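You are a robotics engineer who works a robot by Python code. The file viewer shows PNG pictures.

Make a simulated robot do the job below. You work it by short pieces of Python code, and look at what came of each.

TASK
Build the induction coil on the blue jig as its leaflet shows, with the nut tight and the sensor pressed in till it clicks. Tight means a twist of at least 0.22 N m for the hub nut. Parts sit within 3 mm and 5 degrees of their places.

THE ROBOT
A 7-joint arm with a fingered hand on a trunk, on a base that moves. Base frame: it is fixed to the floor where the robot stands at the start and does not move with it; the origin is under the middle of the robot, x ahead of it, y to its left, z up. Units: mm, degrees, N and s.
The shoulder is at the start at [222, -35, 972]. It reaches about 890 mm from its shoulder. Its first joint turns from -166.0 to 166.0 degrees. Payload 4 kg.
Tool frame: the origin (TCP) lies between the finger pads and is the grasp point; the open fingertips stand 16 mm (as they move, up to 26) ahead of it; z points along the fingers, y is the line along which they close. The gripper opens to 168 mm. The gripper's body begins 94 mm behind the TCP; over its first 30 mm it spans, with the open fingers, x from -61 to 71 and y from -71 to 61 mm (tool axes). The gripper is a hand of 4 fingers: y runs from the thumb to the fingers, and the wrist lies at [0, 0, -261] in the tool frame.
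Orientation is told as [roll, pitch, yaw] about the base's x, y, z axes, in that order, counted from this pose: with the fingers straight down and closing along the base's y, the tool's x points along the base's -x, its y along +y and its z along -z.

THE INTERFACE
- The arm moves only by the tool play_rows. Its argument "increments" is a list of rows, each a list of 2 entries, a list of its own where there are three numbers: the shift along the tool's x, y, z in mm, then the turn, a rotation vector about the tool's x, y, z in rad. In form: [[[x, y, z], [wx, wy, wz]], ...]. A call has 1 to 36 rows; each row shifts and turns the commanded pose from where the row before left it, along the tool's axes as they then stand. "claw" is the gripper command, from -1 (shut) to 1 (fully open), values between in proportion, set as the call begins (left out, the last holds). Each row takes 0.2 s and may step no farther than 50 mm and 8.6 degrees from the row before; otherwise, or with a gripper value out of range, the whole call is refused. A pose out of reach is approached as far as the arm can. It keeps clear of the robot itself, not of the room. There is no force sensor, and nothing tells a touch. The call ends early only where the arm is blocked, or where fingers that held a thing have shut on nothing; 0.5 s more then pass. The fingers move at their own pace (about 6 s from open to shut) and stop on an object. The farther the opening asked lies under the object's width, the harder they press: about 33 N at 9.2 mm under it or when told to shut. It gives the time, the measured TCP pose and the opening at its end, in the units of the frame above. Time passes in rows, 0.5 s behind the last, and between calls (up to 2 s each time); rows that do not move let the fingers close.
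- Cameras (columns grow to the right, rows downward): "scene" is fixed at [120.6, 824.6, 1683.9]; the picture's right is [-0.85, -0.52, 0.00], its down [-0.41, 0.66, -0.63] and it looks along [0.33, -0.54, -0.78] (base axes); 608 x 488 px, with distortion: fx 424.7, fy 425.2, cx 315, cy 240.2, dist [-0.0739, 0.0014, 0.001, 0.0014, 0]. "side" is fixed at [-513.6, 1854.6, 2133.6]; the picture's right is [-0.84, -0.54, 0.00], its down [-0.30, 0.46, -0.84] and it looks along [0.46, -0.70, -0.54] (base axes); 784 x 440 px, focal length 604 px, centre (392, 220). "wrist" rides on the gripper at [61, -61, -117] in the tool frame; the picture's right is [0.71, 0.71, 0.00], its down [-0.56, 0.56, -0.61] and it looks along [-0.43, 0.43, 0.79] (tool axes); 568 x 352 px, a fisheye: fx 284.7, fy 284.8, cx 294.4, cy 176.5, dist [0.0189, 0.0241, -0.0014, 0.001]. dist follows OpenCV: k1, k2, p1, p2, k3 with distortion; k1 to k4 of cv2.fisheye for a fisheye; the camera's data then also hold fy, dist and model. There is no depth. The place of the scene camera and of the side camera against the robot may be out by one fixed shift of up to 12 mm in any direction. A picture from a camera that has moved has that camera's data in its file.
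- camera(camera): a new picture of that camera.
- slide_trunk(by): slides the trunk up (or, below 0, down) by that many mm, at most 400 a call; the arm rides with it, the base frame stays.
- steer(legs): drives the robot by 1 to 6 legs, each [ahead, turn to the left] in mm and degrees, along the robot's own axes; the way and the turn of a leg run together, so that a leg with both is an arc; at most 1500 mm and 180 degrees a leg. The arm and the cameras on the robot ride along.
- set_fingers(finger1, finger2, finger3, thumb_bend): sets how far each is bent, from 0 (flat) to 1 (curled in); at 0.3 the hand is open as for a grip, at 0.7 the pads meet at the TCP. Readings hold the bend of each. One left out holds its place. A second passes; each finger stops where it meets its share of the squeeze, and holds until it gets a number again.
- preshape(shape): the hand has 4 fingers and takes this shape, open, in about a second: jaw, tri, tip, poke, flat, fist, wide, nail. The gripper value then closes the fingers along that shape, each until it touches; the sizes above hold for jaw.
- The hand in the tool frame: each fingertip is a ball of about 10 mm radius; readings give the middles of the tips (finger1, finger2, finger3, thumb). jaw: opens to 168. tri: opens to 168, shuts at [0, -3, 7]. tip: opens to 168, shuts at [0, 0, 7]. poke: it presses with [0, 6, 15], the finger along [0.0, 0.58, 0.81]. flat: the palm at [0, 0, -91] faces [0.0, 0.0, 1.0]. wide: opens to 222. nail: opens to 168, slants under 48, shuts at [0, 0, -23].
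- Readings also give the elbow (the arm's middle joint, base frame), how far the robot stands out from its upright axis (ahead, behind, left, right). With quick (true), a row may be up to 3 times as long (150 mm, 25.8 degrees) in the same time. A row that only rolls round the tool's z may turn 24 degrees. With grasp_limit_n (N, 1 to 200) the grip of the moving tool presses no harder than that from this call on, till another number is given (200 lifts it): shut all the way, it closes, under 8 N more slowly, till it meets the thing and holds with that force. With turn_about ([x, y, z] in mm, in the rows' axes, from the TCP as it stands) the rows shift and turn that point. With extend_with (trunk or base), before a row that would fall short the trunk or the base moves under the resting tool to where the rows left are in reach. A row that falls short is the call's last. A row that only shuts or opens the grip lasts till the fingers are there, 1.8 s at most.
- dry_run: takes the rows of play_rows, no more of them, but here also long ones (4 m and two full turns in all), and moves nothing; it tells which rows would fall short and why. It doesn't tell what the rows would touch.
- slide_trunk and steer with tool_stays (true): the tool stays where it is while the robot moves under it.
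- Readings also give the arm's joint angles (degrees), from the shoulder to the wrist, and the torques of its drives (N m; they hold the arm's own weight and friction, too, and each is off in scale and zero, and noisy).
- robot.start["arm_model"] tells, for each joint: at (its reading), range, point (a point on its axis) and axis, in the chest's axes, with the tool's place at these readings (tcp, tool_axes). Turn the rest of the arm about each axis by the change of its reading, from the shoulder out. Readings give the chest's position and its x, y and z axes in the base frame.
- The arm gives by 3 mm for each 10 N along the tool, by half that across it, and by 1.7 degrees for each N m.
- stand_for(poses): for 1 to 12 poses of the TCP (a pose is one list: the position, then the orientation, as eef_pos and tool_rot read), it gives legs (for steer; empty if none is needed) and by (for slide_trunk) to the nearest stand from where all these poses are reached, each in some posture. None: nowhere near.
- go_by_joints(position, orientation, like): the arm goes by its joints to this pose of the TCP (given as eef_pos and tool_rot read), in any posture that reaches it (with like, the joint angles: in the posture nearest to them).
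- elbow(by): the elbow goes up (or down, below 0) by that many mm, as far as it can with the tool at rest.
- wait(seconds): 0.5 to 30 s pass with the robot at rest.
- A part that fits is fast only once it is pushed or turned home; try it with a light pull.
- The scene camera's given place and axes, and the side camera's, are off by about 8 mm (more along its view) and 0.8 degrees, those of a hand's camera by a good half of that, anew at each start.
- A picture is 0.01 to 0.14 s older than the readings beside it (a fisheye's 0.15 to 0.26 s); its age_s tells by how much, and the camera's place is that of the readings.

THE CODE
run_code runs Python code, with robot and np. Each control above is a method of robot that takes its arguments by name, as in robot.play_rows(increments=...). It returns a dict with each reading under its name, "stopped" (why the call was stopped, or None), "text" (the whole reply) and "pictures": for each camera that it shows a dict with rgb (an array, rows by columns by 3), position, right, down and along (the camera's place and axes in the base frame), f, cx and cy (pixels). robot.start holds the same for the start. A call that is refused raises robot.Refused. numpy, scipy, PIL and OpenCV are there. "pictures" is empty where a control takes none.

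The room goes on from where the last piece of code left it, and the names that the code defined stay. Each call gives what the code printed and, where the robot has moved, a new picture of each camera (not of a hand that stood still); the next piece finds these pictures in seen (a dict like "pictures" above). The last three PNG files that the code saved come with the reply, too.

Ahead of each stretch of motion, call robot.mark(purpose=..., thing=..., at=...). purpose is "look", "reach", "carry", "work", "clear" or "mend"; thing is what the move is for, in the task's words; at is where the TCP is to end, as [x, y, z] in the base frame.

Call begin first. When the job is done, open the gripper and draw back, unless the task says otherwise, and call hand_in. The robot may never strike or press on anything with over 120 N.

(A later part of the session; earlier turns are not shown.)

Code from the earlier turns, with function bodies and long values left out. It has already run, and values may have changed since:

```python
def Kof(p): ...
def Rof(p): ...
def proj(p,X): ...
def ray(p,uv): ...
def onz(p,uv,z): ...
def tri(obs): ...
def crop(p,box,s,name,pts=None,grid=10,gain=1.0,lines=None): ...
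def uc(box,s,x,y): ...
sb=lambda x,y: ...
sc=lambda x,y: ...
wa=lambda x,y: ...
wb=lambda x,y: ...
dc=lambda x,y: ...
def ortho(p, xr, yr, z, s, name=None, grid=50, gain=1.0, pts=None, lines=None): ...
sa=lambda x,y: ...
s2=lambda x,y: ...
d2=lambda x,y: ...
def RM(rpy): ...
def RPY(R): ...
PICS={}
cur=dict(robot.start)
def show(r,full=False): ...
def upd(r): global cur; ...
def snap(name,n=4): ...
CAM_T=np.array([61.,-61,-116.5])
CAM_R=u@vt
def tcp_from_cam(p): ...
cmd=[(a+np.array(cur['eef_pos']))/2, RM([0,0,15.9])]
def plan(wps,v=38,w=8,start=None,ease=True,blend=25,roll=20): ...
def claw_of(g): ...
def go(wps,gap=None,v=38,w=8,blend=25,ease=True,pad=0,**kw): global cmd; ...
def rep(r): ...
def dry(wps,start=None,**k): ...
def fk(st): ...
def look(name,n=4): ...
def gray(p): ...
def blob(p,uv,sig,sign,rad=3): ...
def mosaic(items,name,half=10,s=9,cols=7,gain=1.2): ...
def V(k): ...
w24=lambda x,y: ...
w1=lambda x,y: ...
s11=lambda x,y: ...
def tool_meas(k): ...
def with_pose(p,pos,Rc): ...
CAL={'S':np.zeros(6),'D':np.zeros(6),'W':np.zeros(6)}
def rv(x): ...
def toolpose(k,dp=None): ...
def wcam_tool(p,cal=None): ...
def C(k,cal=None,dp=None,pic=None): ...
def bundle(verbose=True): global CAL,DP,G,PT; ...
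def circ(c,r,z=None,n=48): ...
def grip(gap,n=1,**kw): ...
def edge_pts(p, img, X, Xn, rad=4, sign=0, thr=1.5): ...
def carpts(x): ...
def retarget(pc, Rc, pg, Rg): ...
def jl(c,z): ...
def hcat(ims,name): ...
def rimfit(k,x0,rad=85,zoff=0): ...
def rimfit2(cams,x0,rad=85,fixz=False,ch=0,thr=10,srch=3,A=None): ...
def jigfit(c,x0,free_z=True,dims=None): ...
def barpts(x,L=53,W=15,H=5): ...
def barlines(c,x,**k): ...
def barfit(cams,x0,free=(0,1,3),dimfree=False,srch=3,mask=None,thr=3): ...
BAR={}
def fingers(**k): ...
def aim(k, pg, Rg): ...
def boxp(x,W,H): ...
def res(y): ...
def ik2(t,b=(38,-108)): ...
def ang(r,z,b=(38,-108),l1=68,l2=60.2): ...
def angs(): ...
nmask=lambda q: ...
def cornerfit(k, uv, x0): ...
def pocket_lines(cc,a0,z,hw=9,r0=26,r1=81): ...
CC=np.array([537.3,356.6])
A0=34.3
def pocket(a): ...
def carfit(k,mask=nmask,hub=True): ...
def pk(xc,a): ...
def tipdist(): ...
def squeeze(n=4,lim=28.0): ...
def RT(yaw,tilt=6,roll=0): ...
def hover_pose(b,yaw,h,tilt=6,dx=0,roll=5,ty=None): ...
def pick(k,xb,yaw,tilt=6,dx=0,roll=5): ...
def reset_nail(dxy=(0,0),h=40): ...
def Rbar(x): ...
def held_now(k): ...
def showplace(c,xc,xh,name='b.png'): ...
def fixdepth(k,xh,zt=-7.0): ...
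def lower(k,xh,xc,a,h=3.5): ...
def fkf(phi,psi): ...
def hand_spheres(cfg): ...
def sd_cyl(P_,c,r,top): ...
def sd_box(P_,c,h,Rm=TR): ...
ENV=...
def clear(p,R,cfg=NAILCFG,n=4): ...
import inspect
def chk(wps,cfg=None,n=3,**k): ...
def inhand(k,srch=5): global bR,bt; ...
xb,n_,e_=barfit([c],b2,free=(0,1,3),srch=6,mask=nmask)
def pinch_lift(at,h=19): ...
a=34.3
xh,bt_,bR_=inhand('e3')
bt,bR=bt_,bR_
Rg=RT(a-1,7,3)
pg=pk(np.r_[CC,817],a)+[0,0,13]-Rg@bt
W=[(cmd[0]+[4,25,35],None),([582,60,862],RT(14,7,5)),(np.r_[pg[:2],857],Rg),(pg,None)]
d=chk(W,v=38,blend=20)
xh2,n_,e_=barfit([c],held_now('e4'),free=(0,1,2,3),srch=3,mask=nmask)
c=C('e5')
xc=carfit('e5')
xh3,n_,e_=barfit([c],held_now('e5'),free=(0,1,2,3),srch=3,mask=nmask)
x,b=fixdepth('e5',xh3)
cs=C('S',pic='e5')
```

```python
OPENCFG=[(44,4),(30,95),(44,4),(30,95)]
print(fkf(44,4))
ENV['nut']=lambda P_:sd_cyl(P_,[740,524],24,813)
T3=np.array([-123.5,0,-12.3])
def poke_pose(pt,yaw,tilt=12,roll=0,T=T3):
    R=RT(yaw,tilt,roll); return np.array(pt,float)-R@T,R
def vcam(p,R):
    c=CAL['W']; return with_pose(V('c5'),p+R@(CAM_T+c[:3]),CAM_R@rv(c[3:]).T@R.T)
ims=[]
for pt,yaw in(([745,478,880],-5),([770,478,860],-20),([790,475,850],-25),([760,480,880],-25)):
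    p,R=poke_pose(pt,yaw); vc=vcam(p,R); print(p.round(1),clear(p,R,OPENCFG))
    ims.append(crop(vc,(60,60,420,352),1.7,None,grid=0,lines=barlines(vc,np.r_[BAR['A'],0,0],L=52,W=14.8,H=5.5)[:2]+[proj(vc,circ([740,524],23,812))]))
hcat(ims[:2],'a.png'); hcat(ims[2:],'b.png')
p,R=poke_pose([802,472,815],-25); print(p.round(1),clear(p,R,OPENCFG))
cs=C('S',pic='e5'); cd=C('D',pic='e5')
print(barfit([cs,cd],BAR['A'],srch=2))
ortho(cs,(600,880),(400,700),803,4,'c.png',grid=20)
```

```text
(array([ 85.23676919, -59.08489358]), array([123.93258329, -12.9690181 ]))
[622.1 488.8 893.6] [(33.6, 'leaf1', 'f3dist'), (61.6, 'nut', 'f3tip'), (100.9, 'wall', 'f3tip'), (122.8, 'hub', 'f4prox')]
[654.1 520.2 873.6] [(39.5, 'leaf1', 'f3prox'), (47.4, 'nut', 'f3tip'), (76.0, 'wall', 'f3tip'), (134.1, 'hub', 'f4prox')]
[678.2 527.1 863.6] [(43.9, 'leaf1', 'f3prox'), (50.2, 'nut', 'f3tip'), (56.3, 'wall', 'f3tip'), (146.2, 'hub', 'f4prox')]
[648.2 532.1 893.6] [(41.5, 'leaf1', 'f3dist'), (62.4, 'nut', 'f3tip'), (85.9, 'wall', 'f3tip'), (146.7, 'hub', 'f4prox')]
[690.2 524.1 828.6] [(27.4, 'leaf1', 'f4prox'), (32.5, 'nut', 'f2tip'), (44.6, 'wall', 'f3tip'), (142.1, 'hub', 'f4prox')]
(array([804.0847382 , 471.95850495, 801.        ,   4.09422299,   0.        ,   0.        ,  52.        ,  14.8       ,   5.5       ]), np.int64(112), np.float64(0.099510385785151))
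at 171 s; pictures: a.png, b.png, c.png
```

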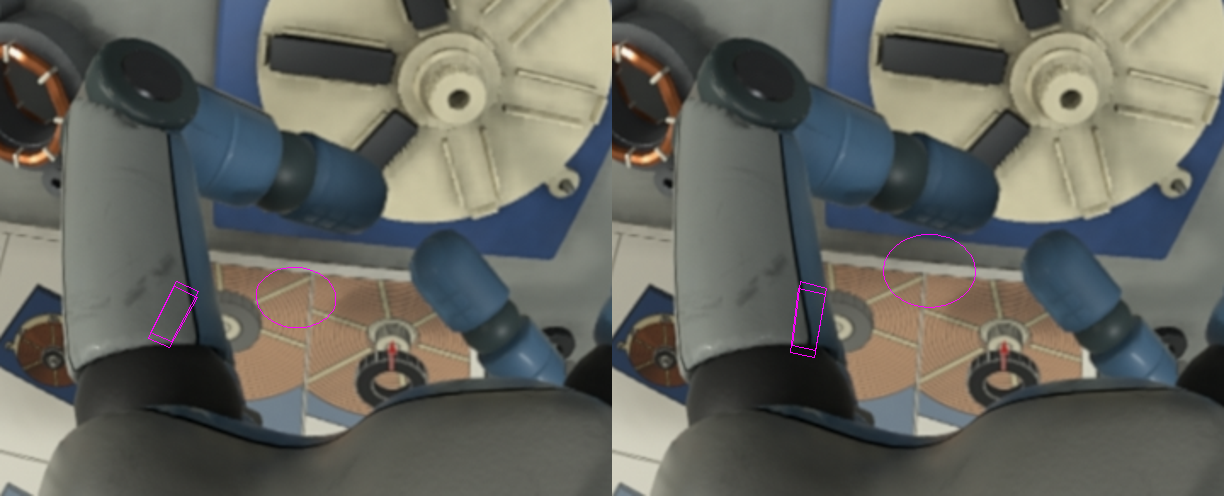

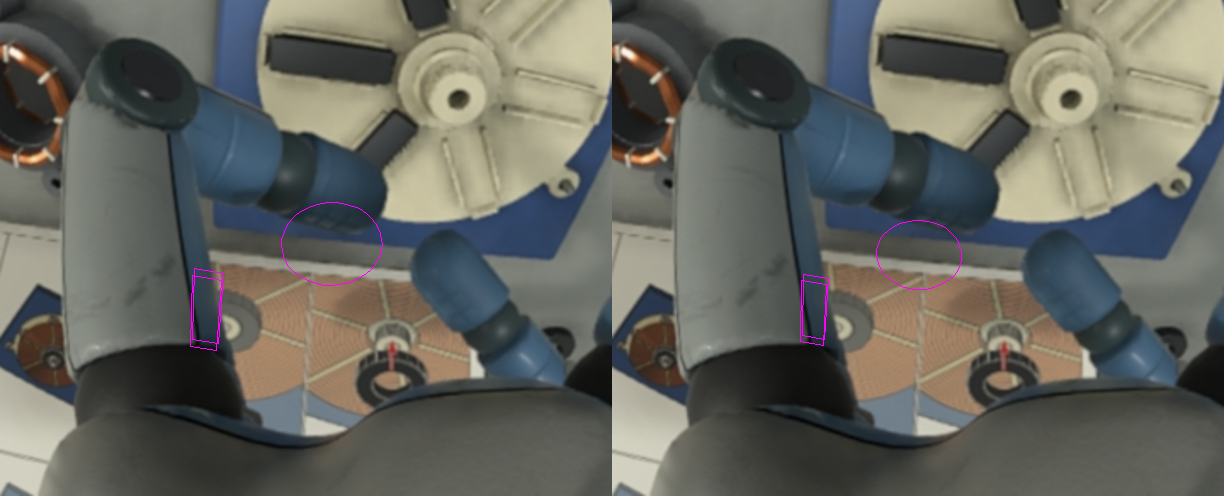

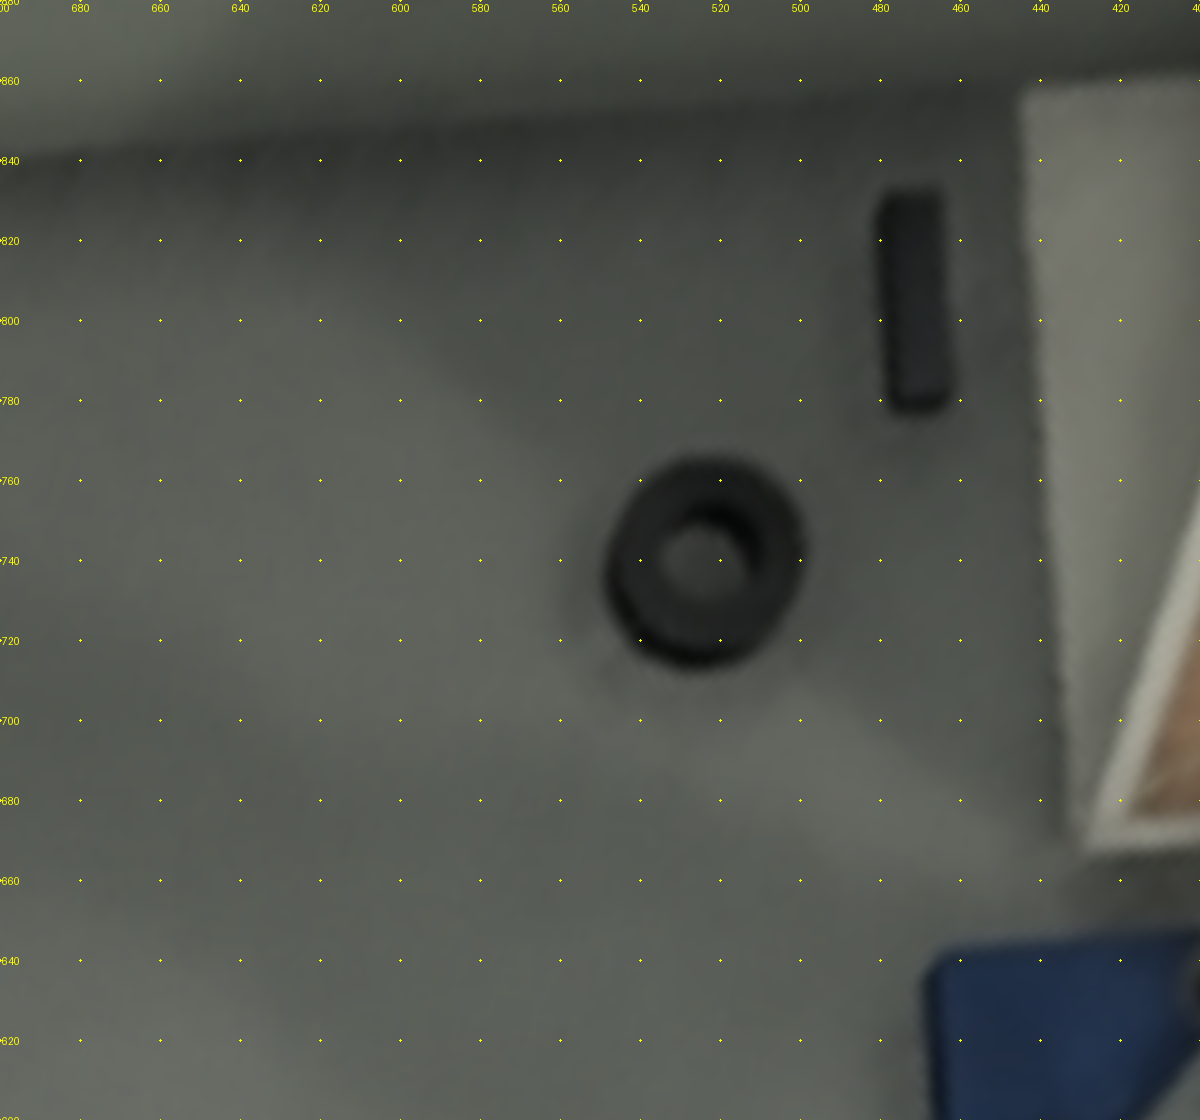

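```python
R1=RT(-42,12,0); p1=np.array([672,550,880.])
W=[(cmd[0]+[0,0,14],None),(cmd[0]+[-4,8,52],None),([600,490,888],RT(2,10,1)),(p1,R1)]
print(chk(W,OPENCFG,v=26,w=8,blend=14,n=4))
vc=vcam(p1,R1); print(proj(vc,BAR['A'][:3]))
robot.mark(purpose='clear',thing='ferrite bar',at=p1.tolist())
go(W,gap=17,v=26,w=8,blend=14,grasp_limit_n=45,pad=1)
look('a1'); c=C('a1'); xb,n_,e_=barfit([c],BAR['A'],free=(0,1,3),srch=4); print(xb.round(1),n_,e_)
crop(c,(0,0,568,352),2.4,'a.png',lines=barlines(c,xb[:6],L=52,W=14.8,H=5.5)[:2],grid=20,gain=1.4)
cs=C('S',pic='a1'); crop(cs,(130,180,330,330),6,'b.png',gain=1.2)
```

```text
13 [(15.4, 'leaf1', 'f3dist', 0), (32.9, 'hub', 'f4tip', 0), (54.8, 'nut', 'f3tip', 8), (83.3, 'wall', 'f3tip', 12)]
15.4
[200.20799998 250.53248891]
t 174.3 cmd [672. 550. 880.] [  0.  12. -42.] | eef [671.8 551.4 878.8] [  0.1  11.8 -41.8] | 
   gap 16.1 bend [0.04 0.74 0.04 0.52] tips [[123.3, -0.2, -12.7], [-0.2, 18.4, -23.2], [-124.7, -0.1, -12.7], [0.5, -17.4, -22.0]] 
   q [-53.8, 41.4, 47.5, 63.5, -33.9, 69.7, 12.0] tau [0.12, 0.06, -21.5, -8.66, -0.48, -0.2, -0.06] chest z 1047.2 STOP None
   a1 cam [671.9 551.4 877.6] [  0.14  11.81 -41.87] fk [671.3 551.5 878.2] [  0.13  11.82 -41.86]
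[803.2 472.3 801.    3.9   0.    0.   52.   14.8   5.5] 52 0.19382630663352018
at 174 s; pictures: scene, wrist, side, a.png, b.png
```

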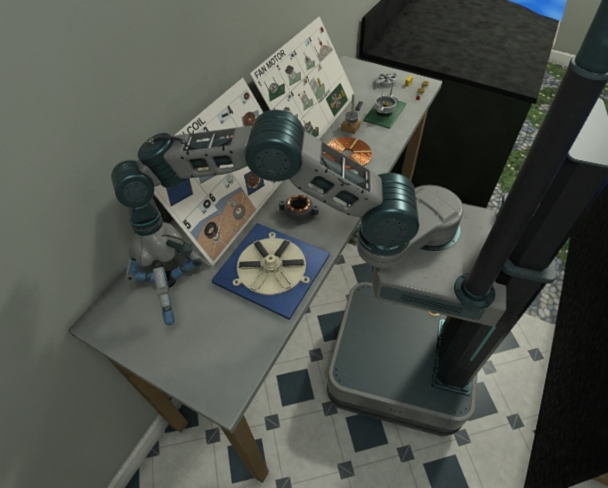

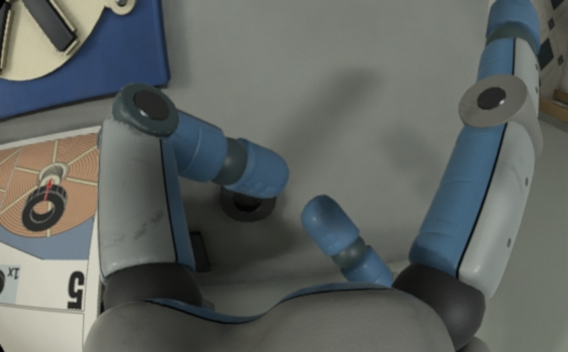

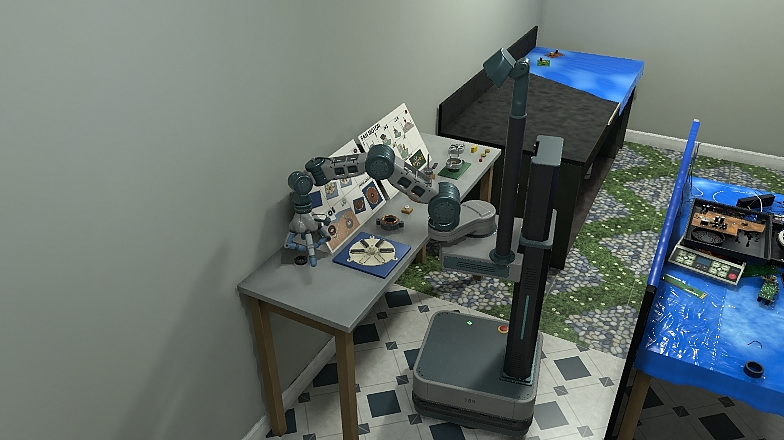

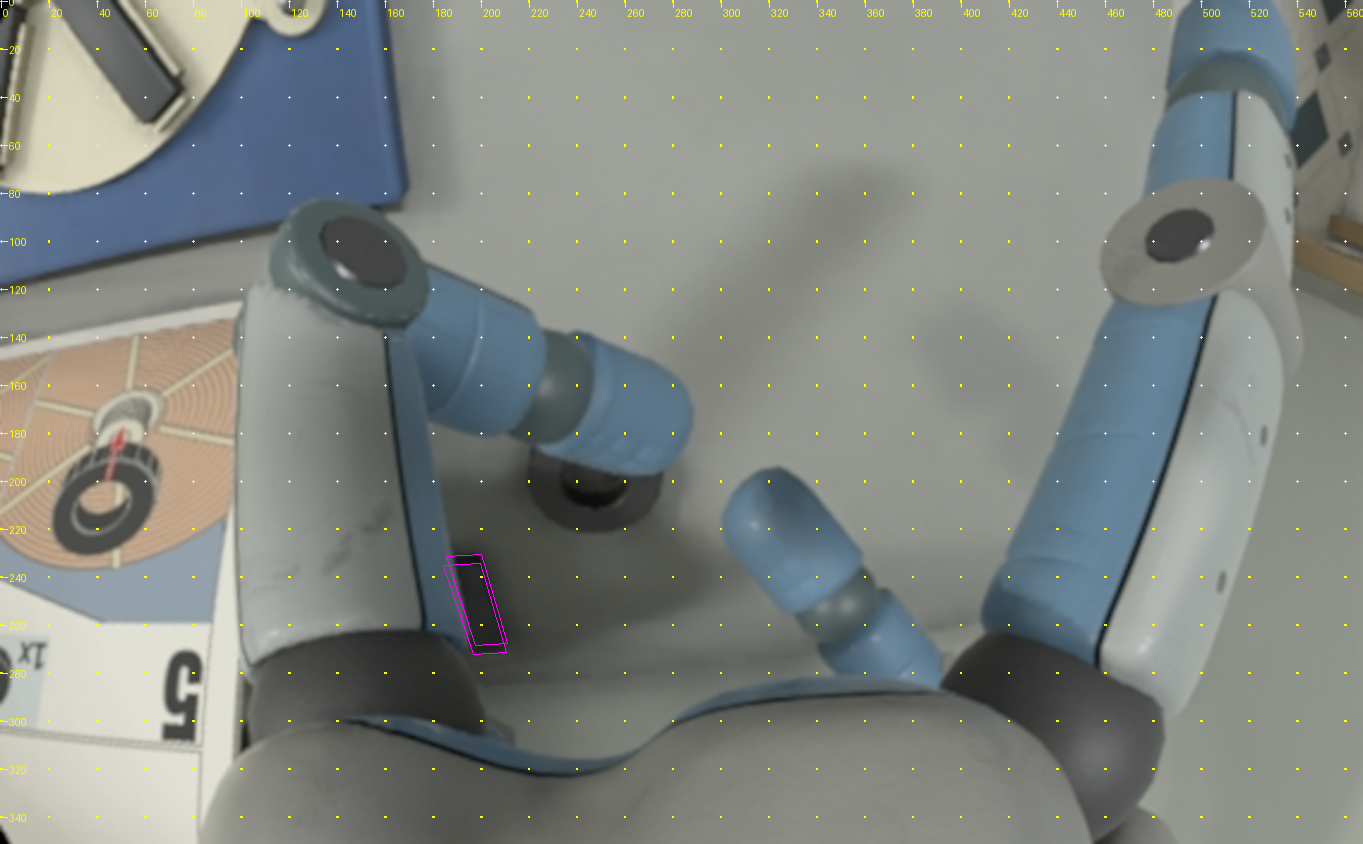

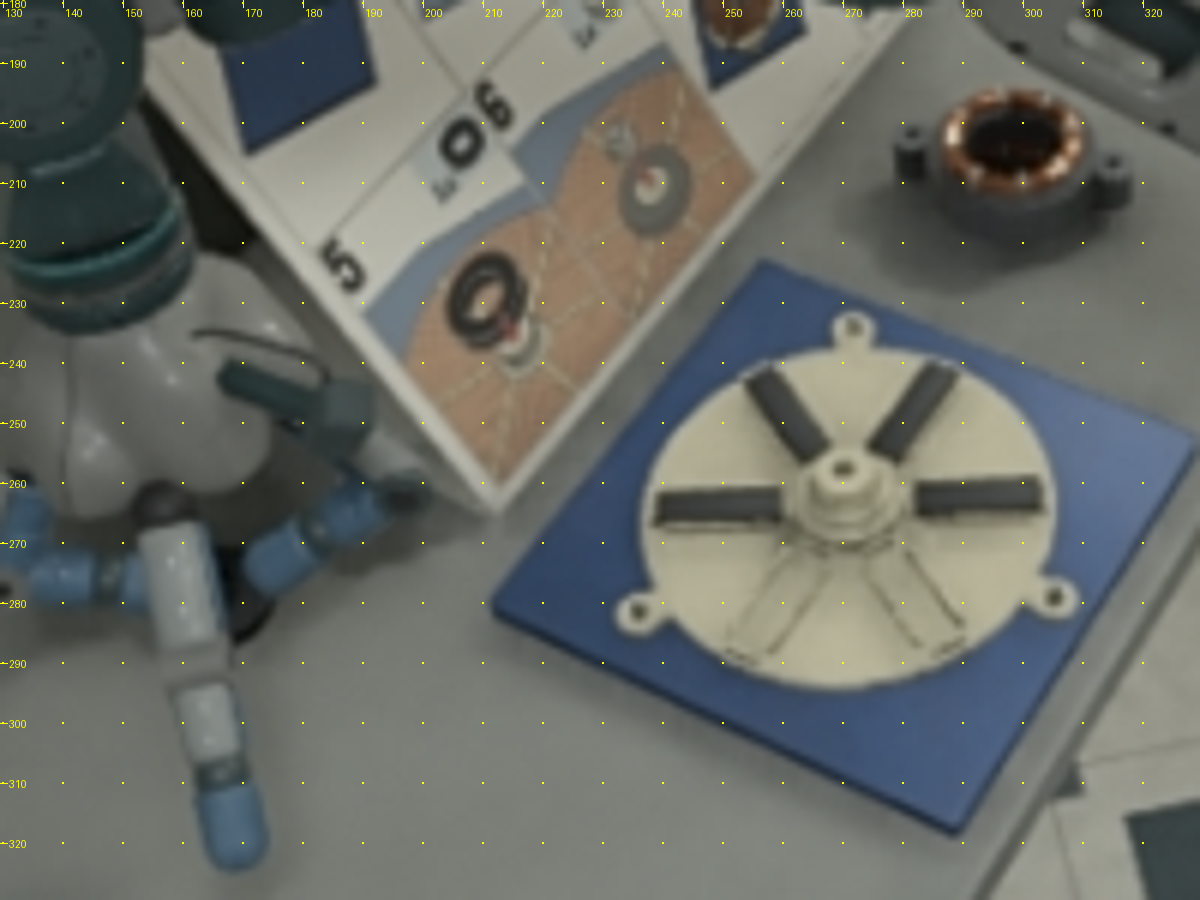

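```python
xc=rimfit2([c],np.r_[CC,817],fixz=True); print(xc); xc=xc[0]
print(c['position'])
x4,n_,e_=barfit([c],np.r_[pk(xc,34.3),34.3],free=(0,1,3),srch=4); print(x4.round(1),n_,e_,pk(xc,34.3))
L=[proj(c,L) for L in pocket_lines(xc,A0,xc[2]+4,r0=25.5,r1=80.7)]
hcat([crop(c,(0,0,100,90),7,None,gain=1.3),crop(c,(0,0,100,90),7,None,gain=1.3,lines=L)],'a.png')
cd=C('D',pic='a1')
xs=rimfit2([cs,cd],np.r_[CC,817],fixz=True)[0]; print(xs)
for a_ in (34.3,214.3,274.3,334.3):
    x4,n_,e_=barfit([cs,cd],np.r_[pk(xs,a_),a_],free=(0,1,3),srch=2); d=x4[:2]-pk(xs,a_)[:2]; u=np.array([np.cos(np.radians(a_)),np.sin(np.radians(a_))]); print(a_,(d@u).round(2),(d@[-u[1],u[0]]).round(2),x4[3].round(1),n_,e_)
crop(cs,(228,226,314,300),13,'b.png',gain=1.2)
```

```text
(array([537.54, 357.18, 817.  ]), np.int64(41), np.float64(0.1))
[ 602.41825835  529.61721379 1007.73234223]
[581.7 385.7 817.   34.7   0.    0.   52.   14.8   5.5] 38 0.14899288135509783 [581.40581944 387.1032332  817.        ]
[537.19 356.44 817.  ]
34.3 -0.13 -2.66 32.9 106 0.2068252584868743
214.3 0.49 2.1 217.3 111 0.20347228667224712
274.3 1.19 1.04 275.0 108 0.10189510547489056
334.3 1.49 -1.0 333.7 112 0.20078627174884983
at 174 s; pictures: a.png, b.png
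```

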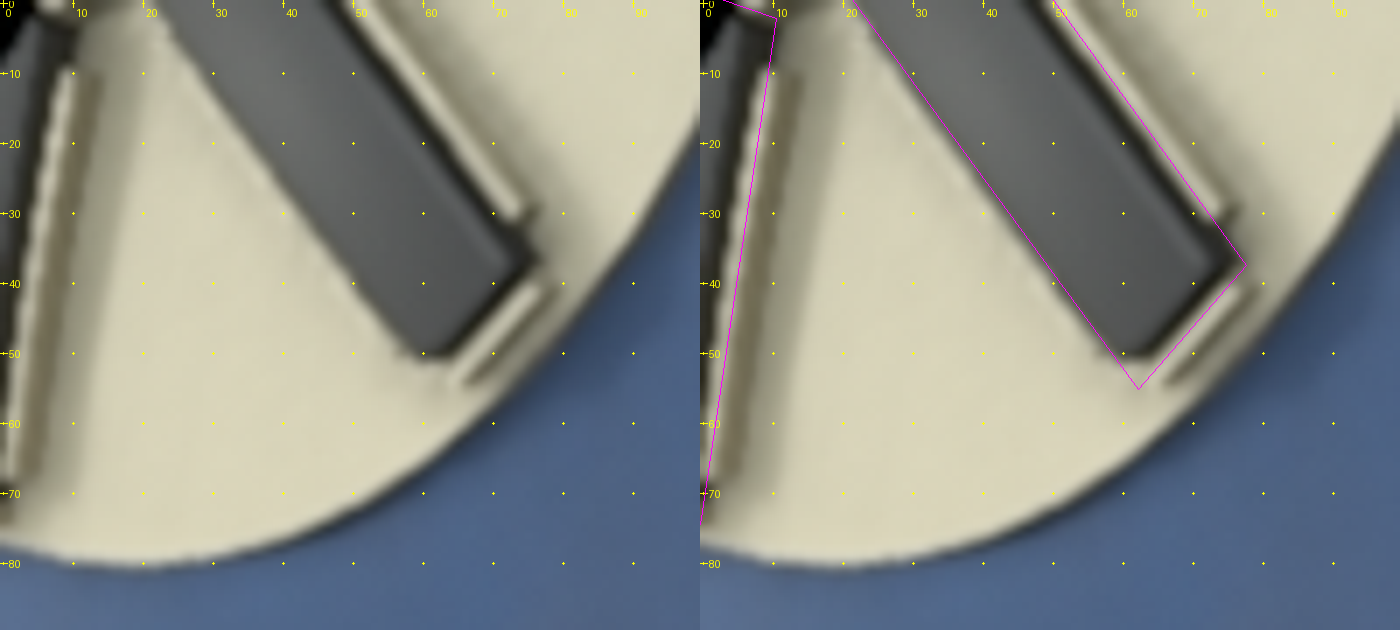

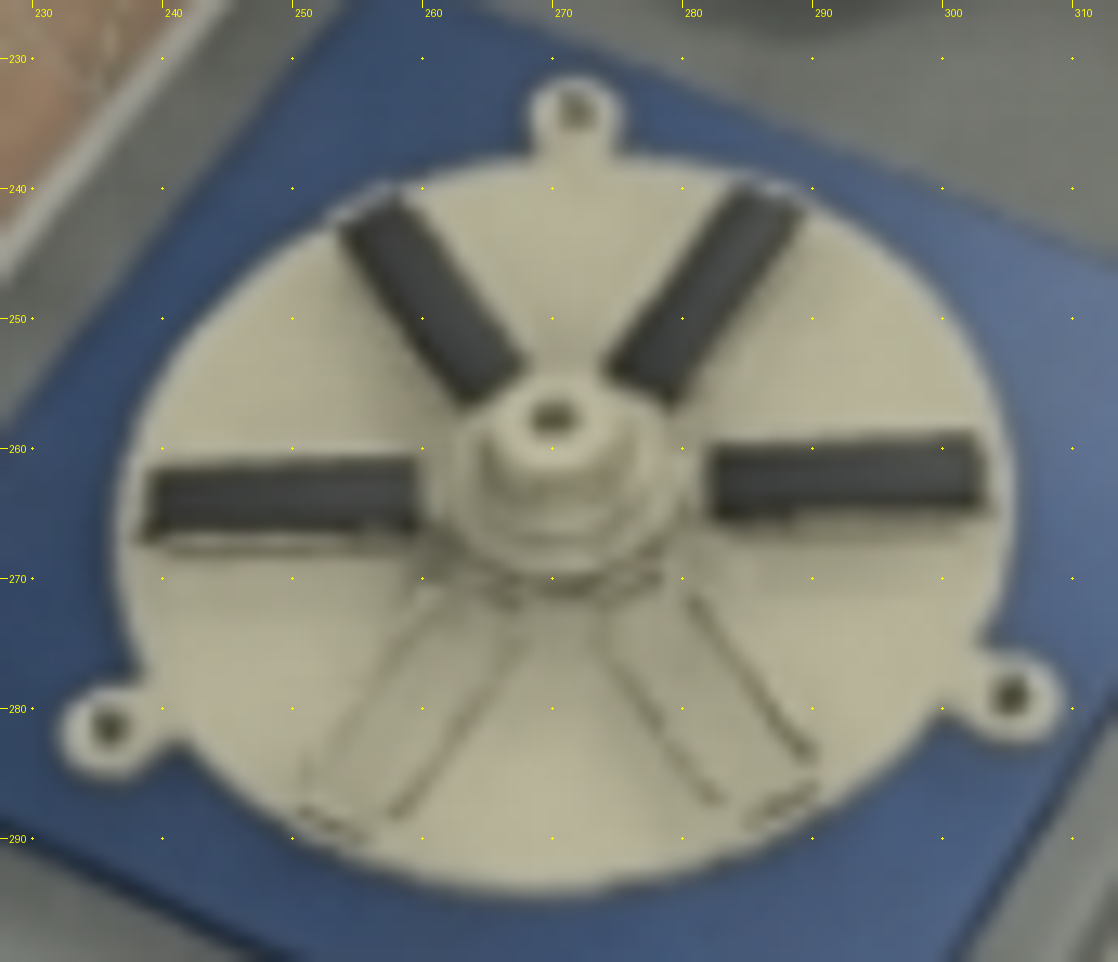

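```python
T3=np.array([-124.2,0,-12.7])
P=[poke_pose(pt,-42) for pt in([799,471,830],[799,471,813.3],[799,472,813.3],[799,505,813.3])]
W=[aim('a1',*p) for p in P]
print(chk(W,OPENCFG,v=8,blend=3)); dry(W+[aim('a1',*poke_pose([795,550,813.3],-42)),aim('a1',*poke_pose([750,605,813.3],-42))],v=12,blend=3)
robot.mark(purpose='reach',thing='ferrite bar',at=W[1][0].round(1).tolist())
def go2(segs,gap=None,pad=0,**kw):
    # several stretches with their own speeds, in one flowing call
    global cmd
    rows=[]; st=(cmd[0].copy(),cmd[1].copy())
    for wps,k in segs:
        r_,poses=plan(wps,start=st,**k); rows+=r_; st=poses[-1]
    rows+=[[[0,0,0],[0,0,0]]]*pad
    if gap is not None: kw['claw']=claw_of(gap)
    for i in range(0,len(rows),36):
        r=upd(robot.play_rows(increments=rows[i:i+36],**kw))
        if r['stopped']: print(r['text']); break
    cmd=list(st); cur['cmd']=(cmd[0].copy(),cmd[1].copy()); rep(r); return r
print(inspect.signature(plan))
go2([(W[:1],dict(v=22,w=8)),(W[1:2],dict(v=7,w=8))])
look('a2'); c=C('a2'); crop(c,(0,0,568,352),2.4,'a.png',grid=20,gain=1.4)
cd=C('D',pic='a2'); crop(cd,(260,200,350,280),12,'b.png',gain=1.3)
```

```text
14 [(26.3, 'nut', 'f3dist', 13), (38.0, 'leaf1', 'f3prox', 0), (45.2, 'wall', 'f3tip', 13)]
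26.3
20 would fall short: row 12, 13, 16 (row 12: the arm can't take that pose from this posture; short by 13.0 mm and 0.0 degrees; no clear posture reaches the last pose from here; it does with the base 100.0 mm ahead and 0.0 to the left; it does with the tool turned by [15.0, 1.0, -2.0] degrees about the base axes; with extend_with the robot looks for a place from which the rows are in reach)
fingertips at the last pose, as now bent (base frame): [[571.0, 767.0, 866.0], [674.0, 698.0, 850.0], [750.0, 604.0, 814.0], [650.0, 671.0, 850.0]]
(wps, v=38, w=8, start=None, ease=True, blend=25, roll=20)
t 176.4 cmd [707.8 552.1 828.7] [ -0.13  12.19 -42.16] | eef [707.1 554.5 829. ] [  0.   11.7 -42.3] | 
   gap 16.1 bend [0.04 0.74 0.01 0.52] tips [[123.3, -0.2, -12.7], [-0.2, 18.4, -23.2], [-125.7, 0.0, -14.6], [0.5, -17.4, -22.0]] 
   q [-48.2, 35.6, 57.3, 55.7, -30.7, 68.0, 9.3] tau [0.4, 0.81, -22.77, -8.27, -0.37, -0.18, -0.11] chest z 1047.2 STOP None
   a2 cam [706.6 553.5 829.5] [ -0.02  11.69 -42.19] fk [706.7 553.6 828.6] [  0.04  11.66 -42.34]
at 176 s; pictures: scene, wrist, side, a.png, b.png
```

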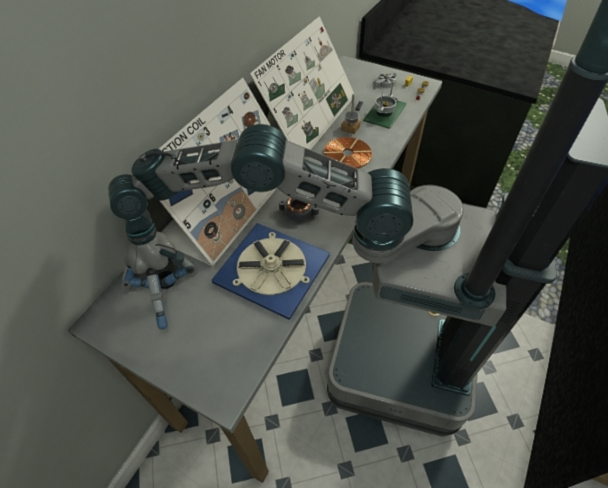

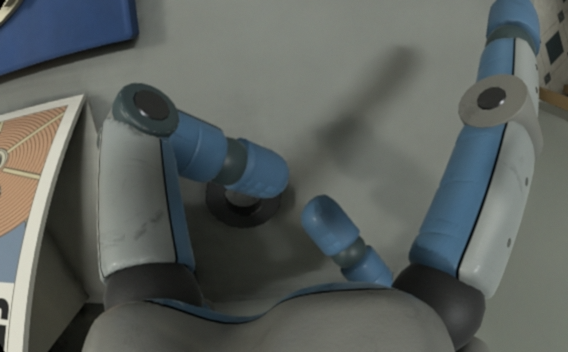

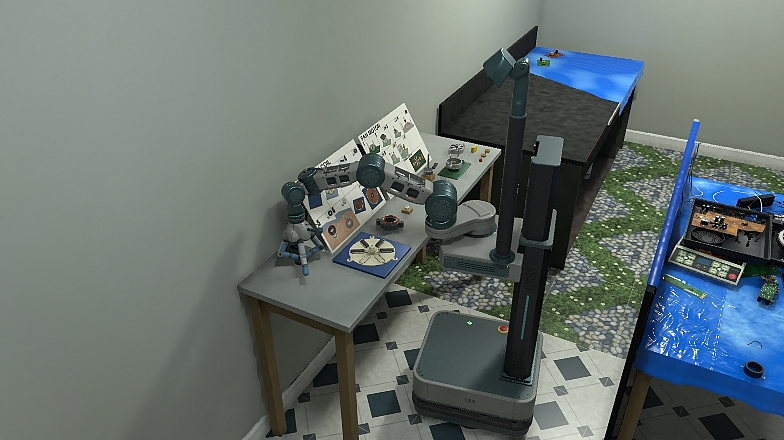

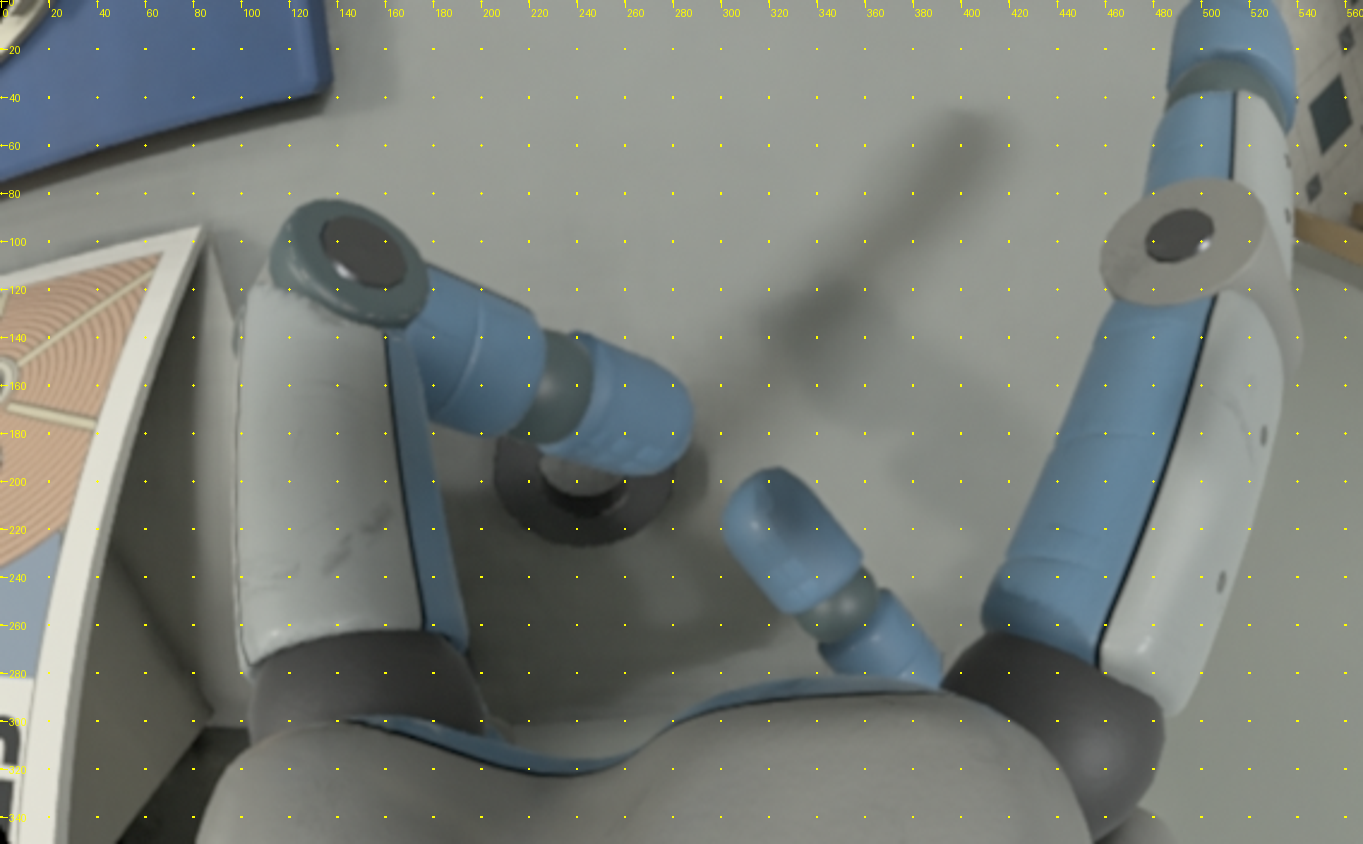

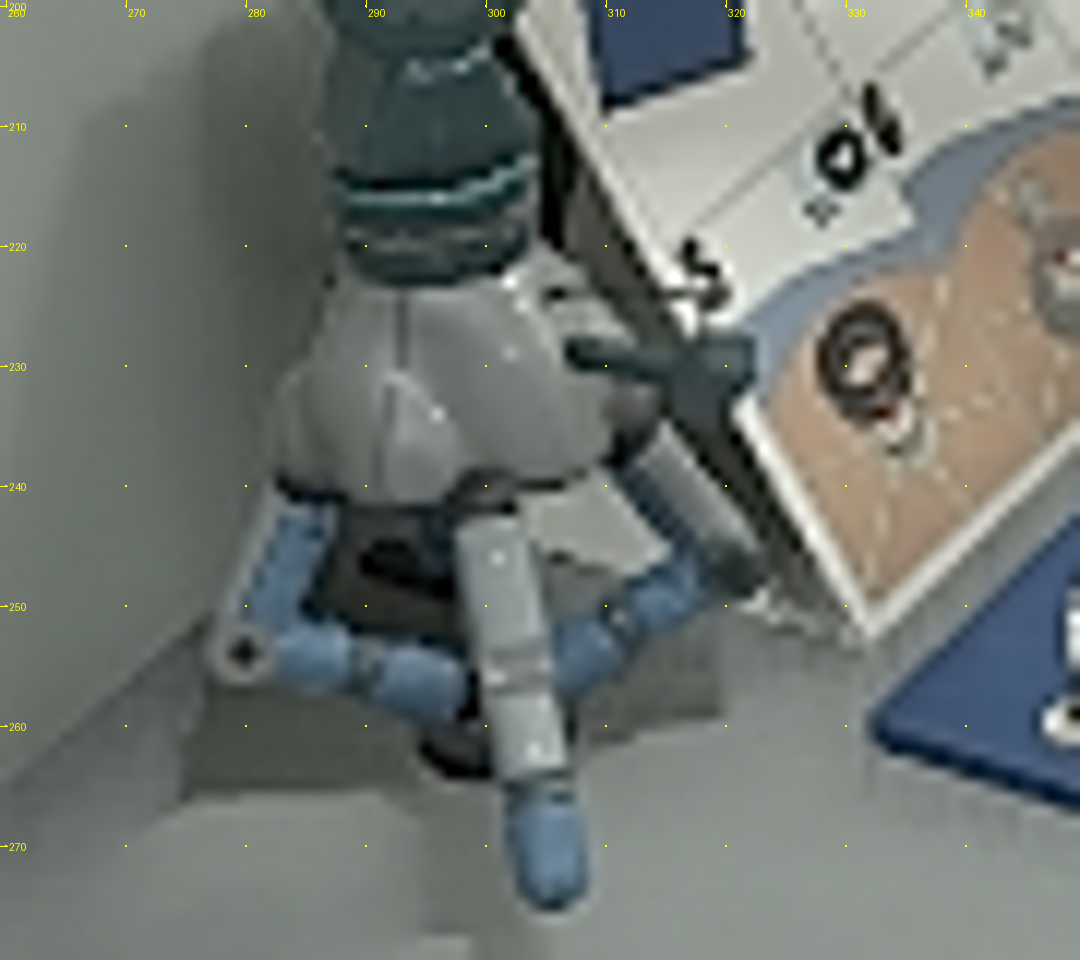

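```python
pA=cmd[0].copy()
W=[(pA+[-84,1,-.5],None),(pA+[-125,30,-.5],None),(pA+[-142,60,-.5],None)]
print(chk(W,OPENCFG,v=14,blend=20)); dry(W,v=14,blend=20)
robot.mark(purpose='work',thing='ferrite bar',at=W[-1][0].round(1).tolist())
go([(pA+[-35,0,-.5],None)],v=9)
look('a3'); cd=C('D',pic='a3'); crop(cd,(260,200,350,280),12,'b.png',gain=1.3)
cs=C('S',pic='a3'); crop(cs,(110,210,230,320),9,'a.png',gain=1.3)
```

```text
14 [(19.5, 'nut', 'f3tip', 4), (40.1, 'leaf1', 'f3dist', 6), (54.8, 'wall', 'f3tip', 0)]
19.5
14 every row is in reach
fingertips at the last pose, as now bent (base frame): [[477.0, 693.0, 866.0], [581.0, 623.0, 850.0], [658.0, 529.0, 815.0], [557.0, 597.0, 850.0]]
t 177.8 cmd [672.8 552.1 828.2] [ -0.13  12.19 -42.16] | eef [670.7 554.  827.1] [  0.   11.8 -42.3] | 
   gap 16.1 bend [0.04 0.74 0.05 0.52] tips [[123.3, -0.2, -12.7], [-0.2, 18.4, -23.2], [-124.2, 0.6, -12.0], [0.5, -17.4, -22.0]] 
   q [-57.5, 44.9, 52.8, 64.1, -26.9, 64.6, 4.9] tau [0.39, 0.24, -22.23, -8.33, -0.51, -0.08, -0.08] chest z 1045.5 STOP None
   a3 cam [672.4 552.5 827.3] [ -0.04  11.85 -42.26] fk [671.  554.6 826.5] [  0.03  11.85 -42.17]
at 178 s; pictures: scene, wrist, side, b.png, a.png
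```

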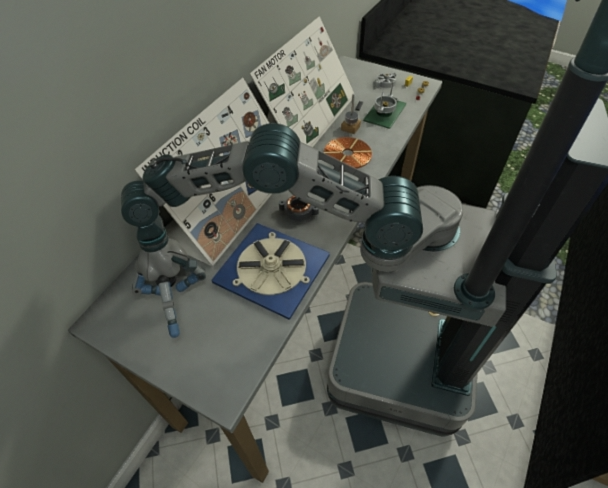

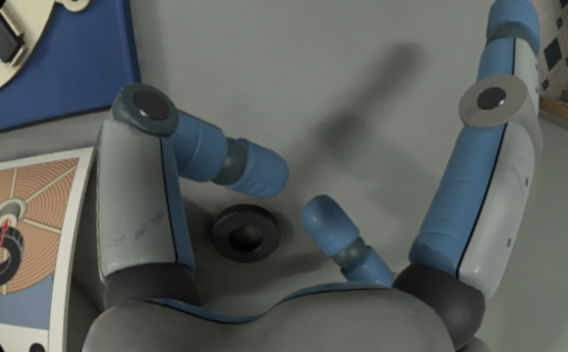

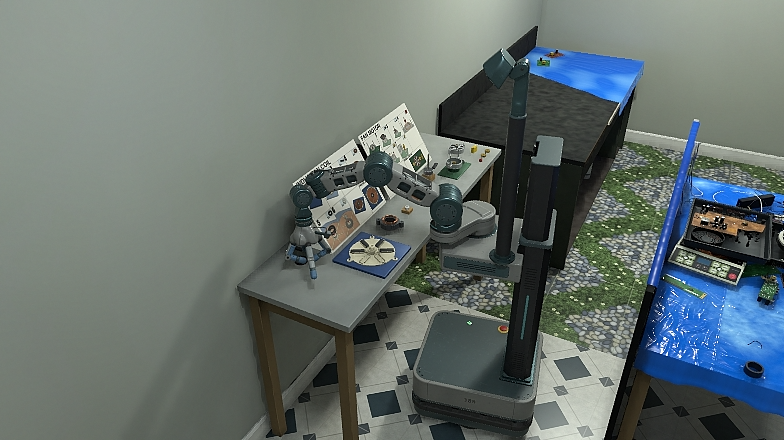

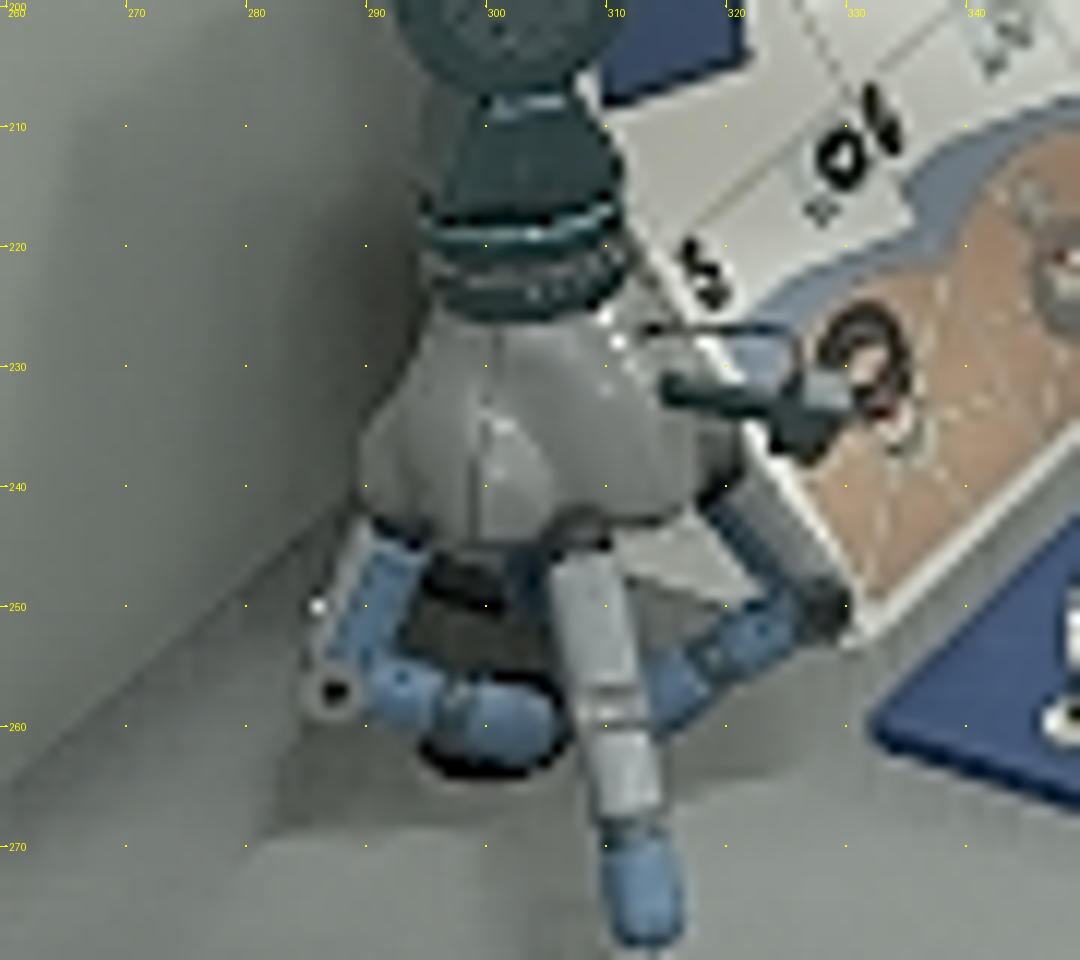

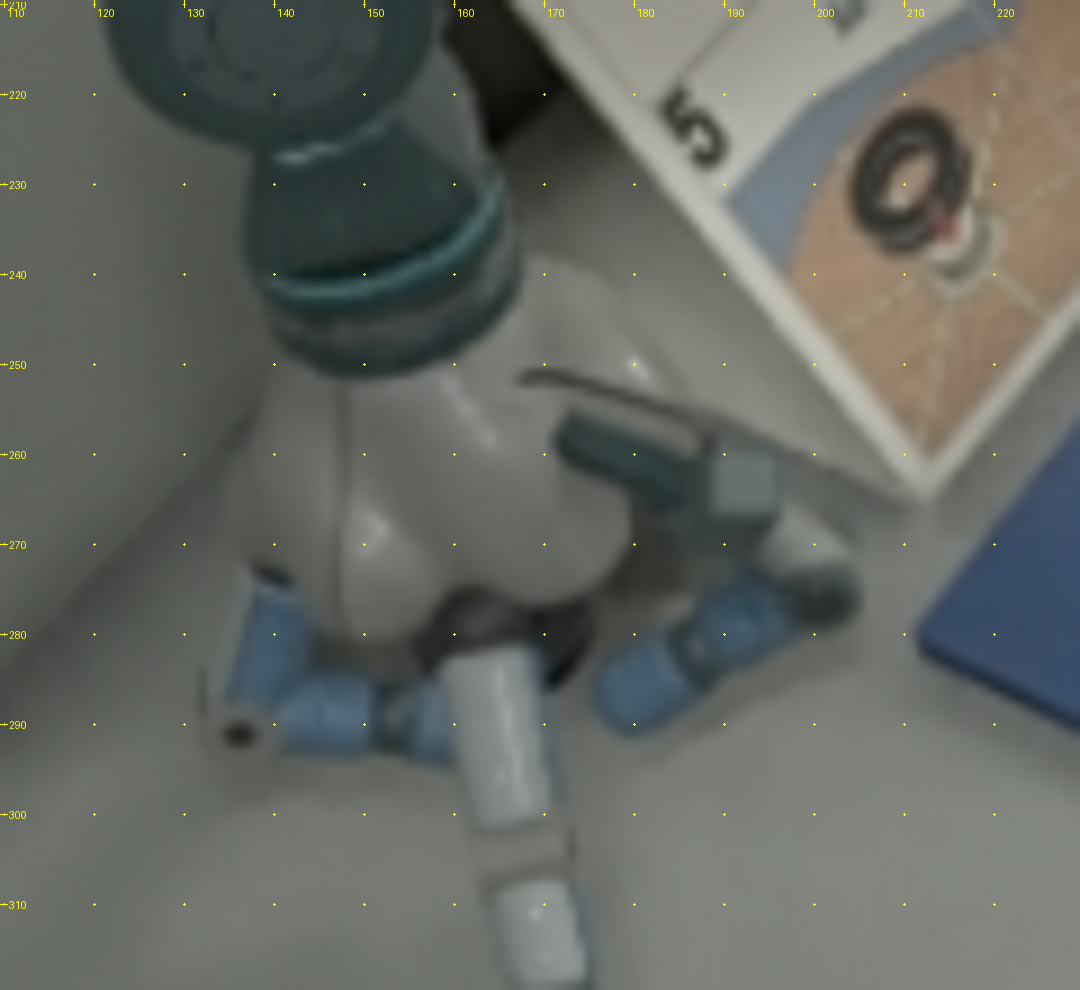

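```python
ims=[]
for k in ('e5','a2','a3'):
    cd=C('D',pic=k); ims.append(crop(cd,(282,236,312,262),15,None,gain=1.8,lines=barlines(cd,np.r_[804,472,801,4,0,0],L=52,W=14.8,H=5.5)[:2]))
hcat(ims,'a.png')
c=C('a3'); crop(c,(150,170,320,320),7,'b.png',gain=1.8,lines=barlines(c,np.r_[804,472,801,4,0,0],L=52,W=14.8,H=5.5)[:2])
for k in('a2','a3'):
    p,R=toolpose(k); print(k,p+R@np.array(PICS[k].get('tips',cur['fingertips']))[2])
```

```text
a2 [798.96110592 470.78006157 815.54230996]
a3 [763.49140649 470.97500943 813.10583808]
at 178 s; pictures: a.png, b.png
```

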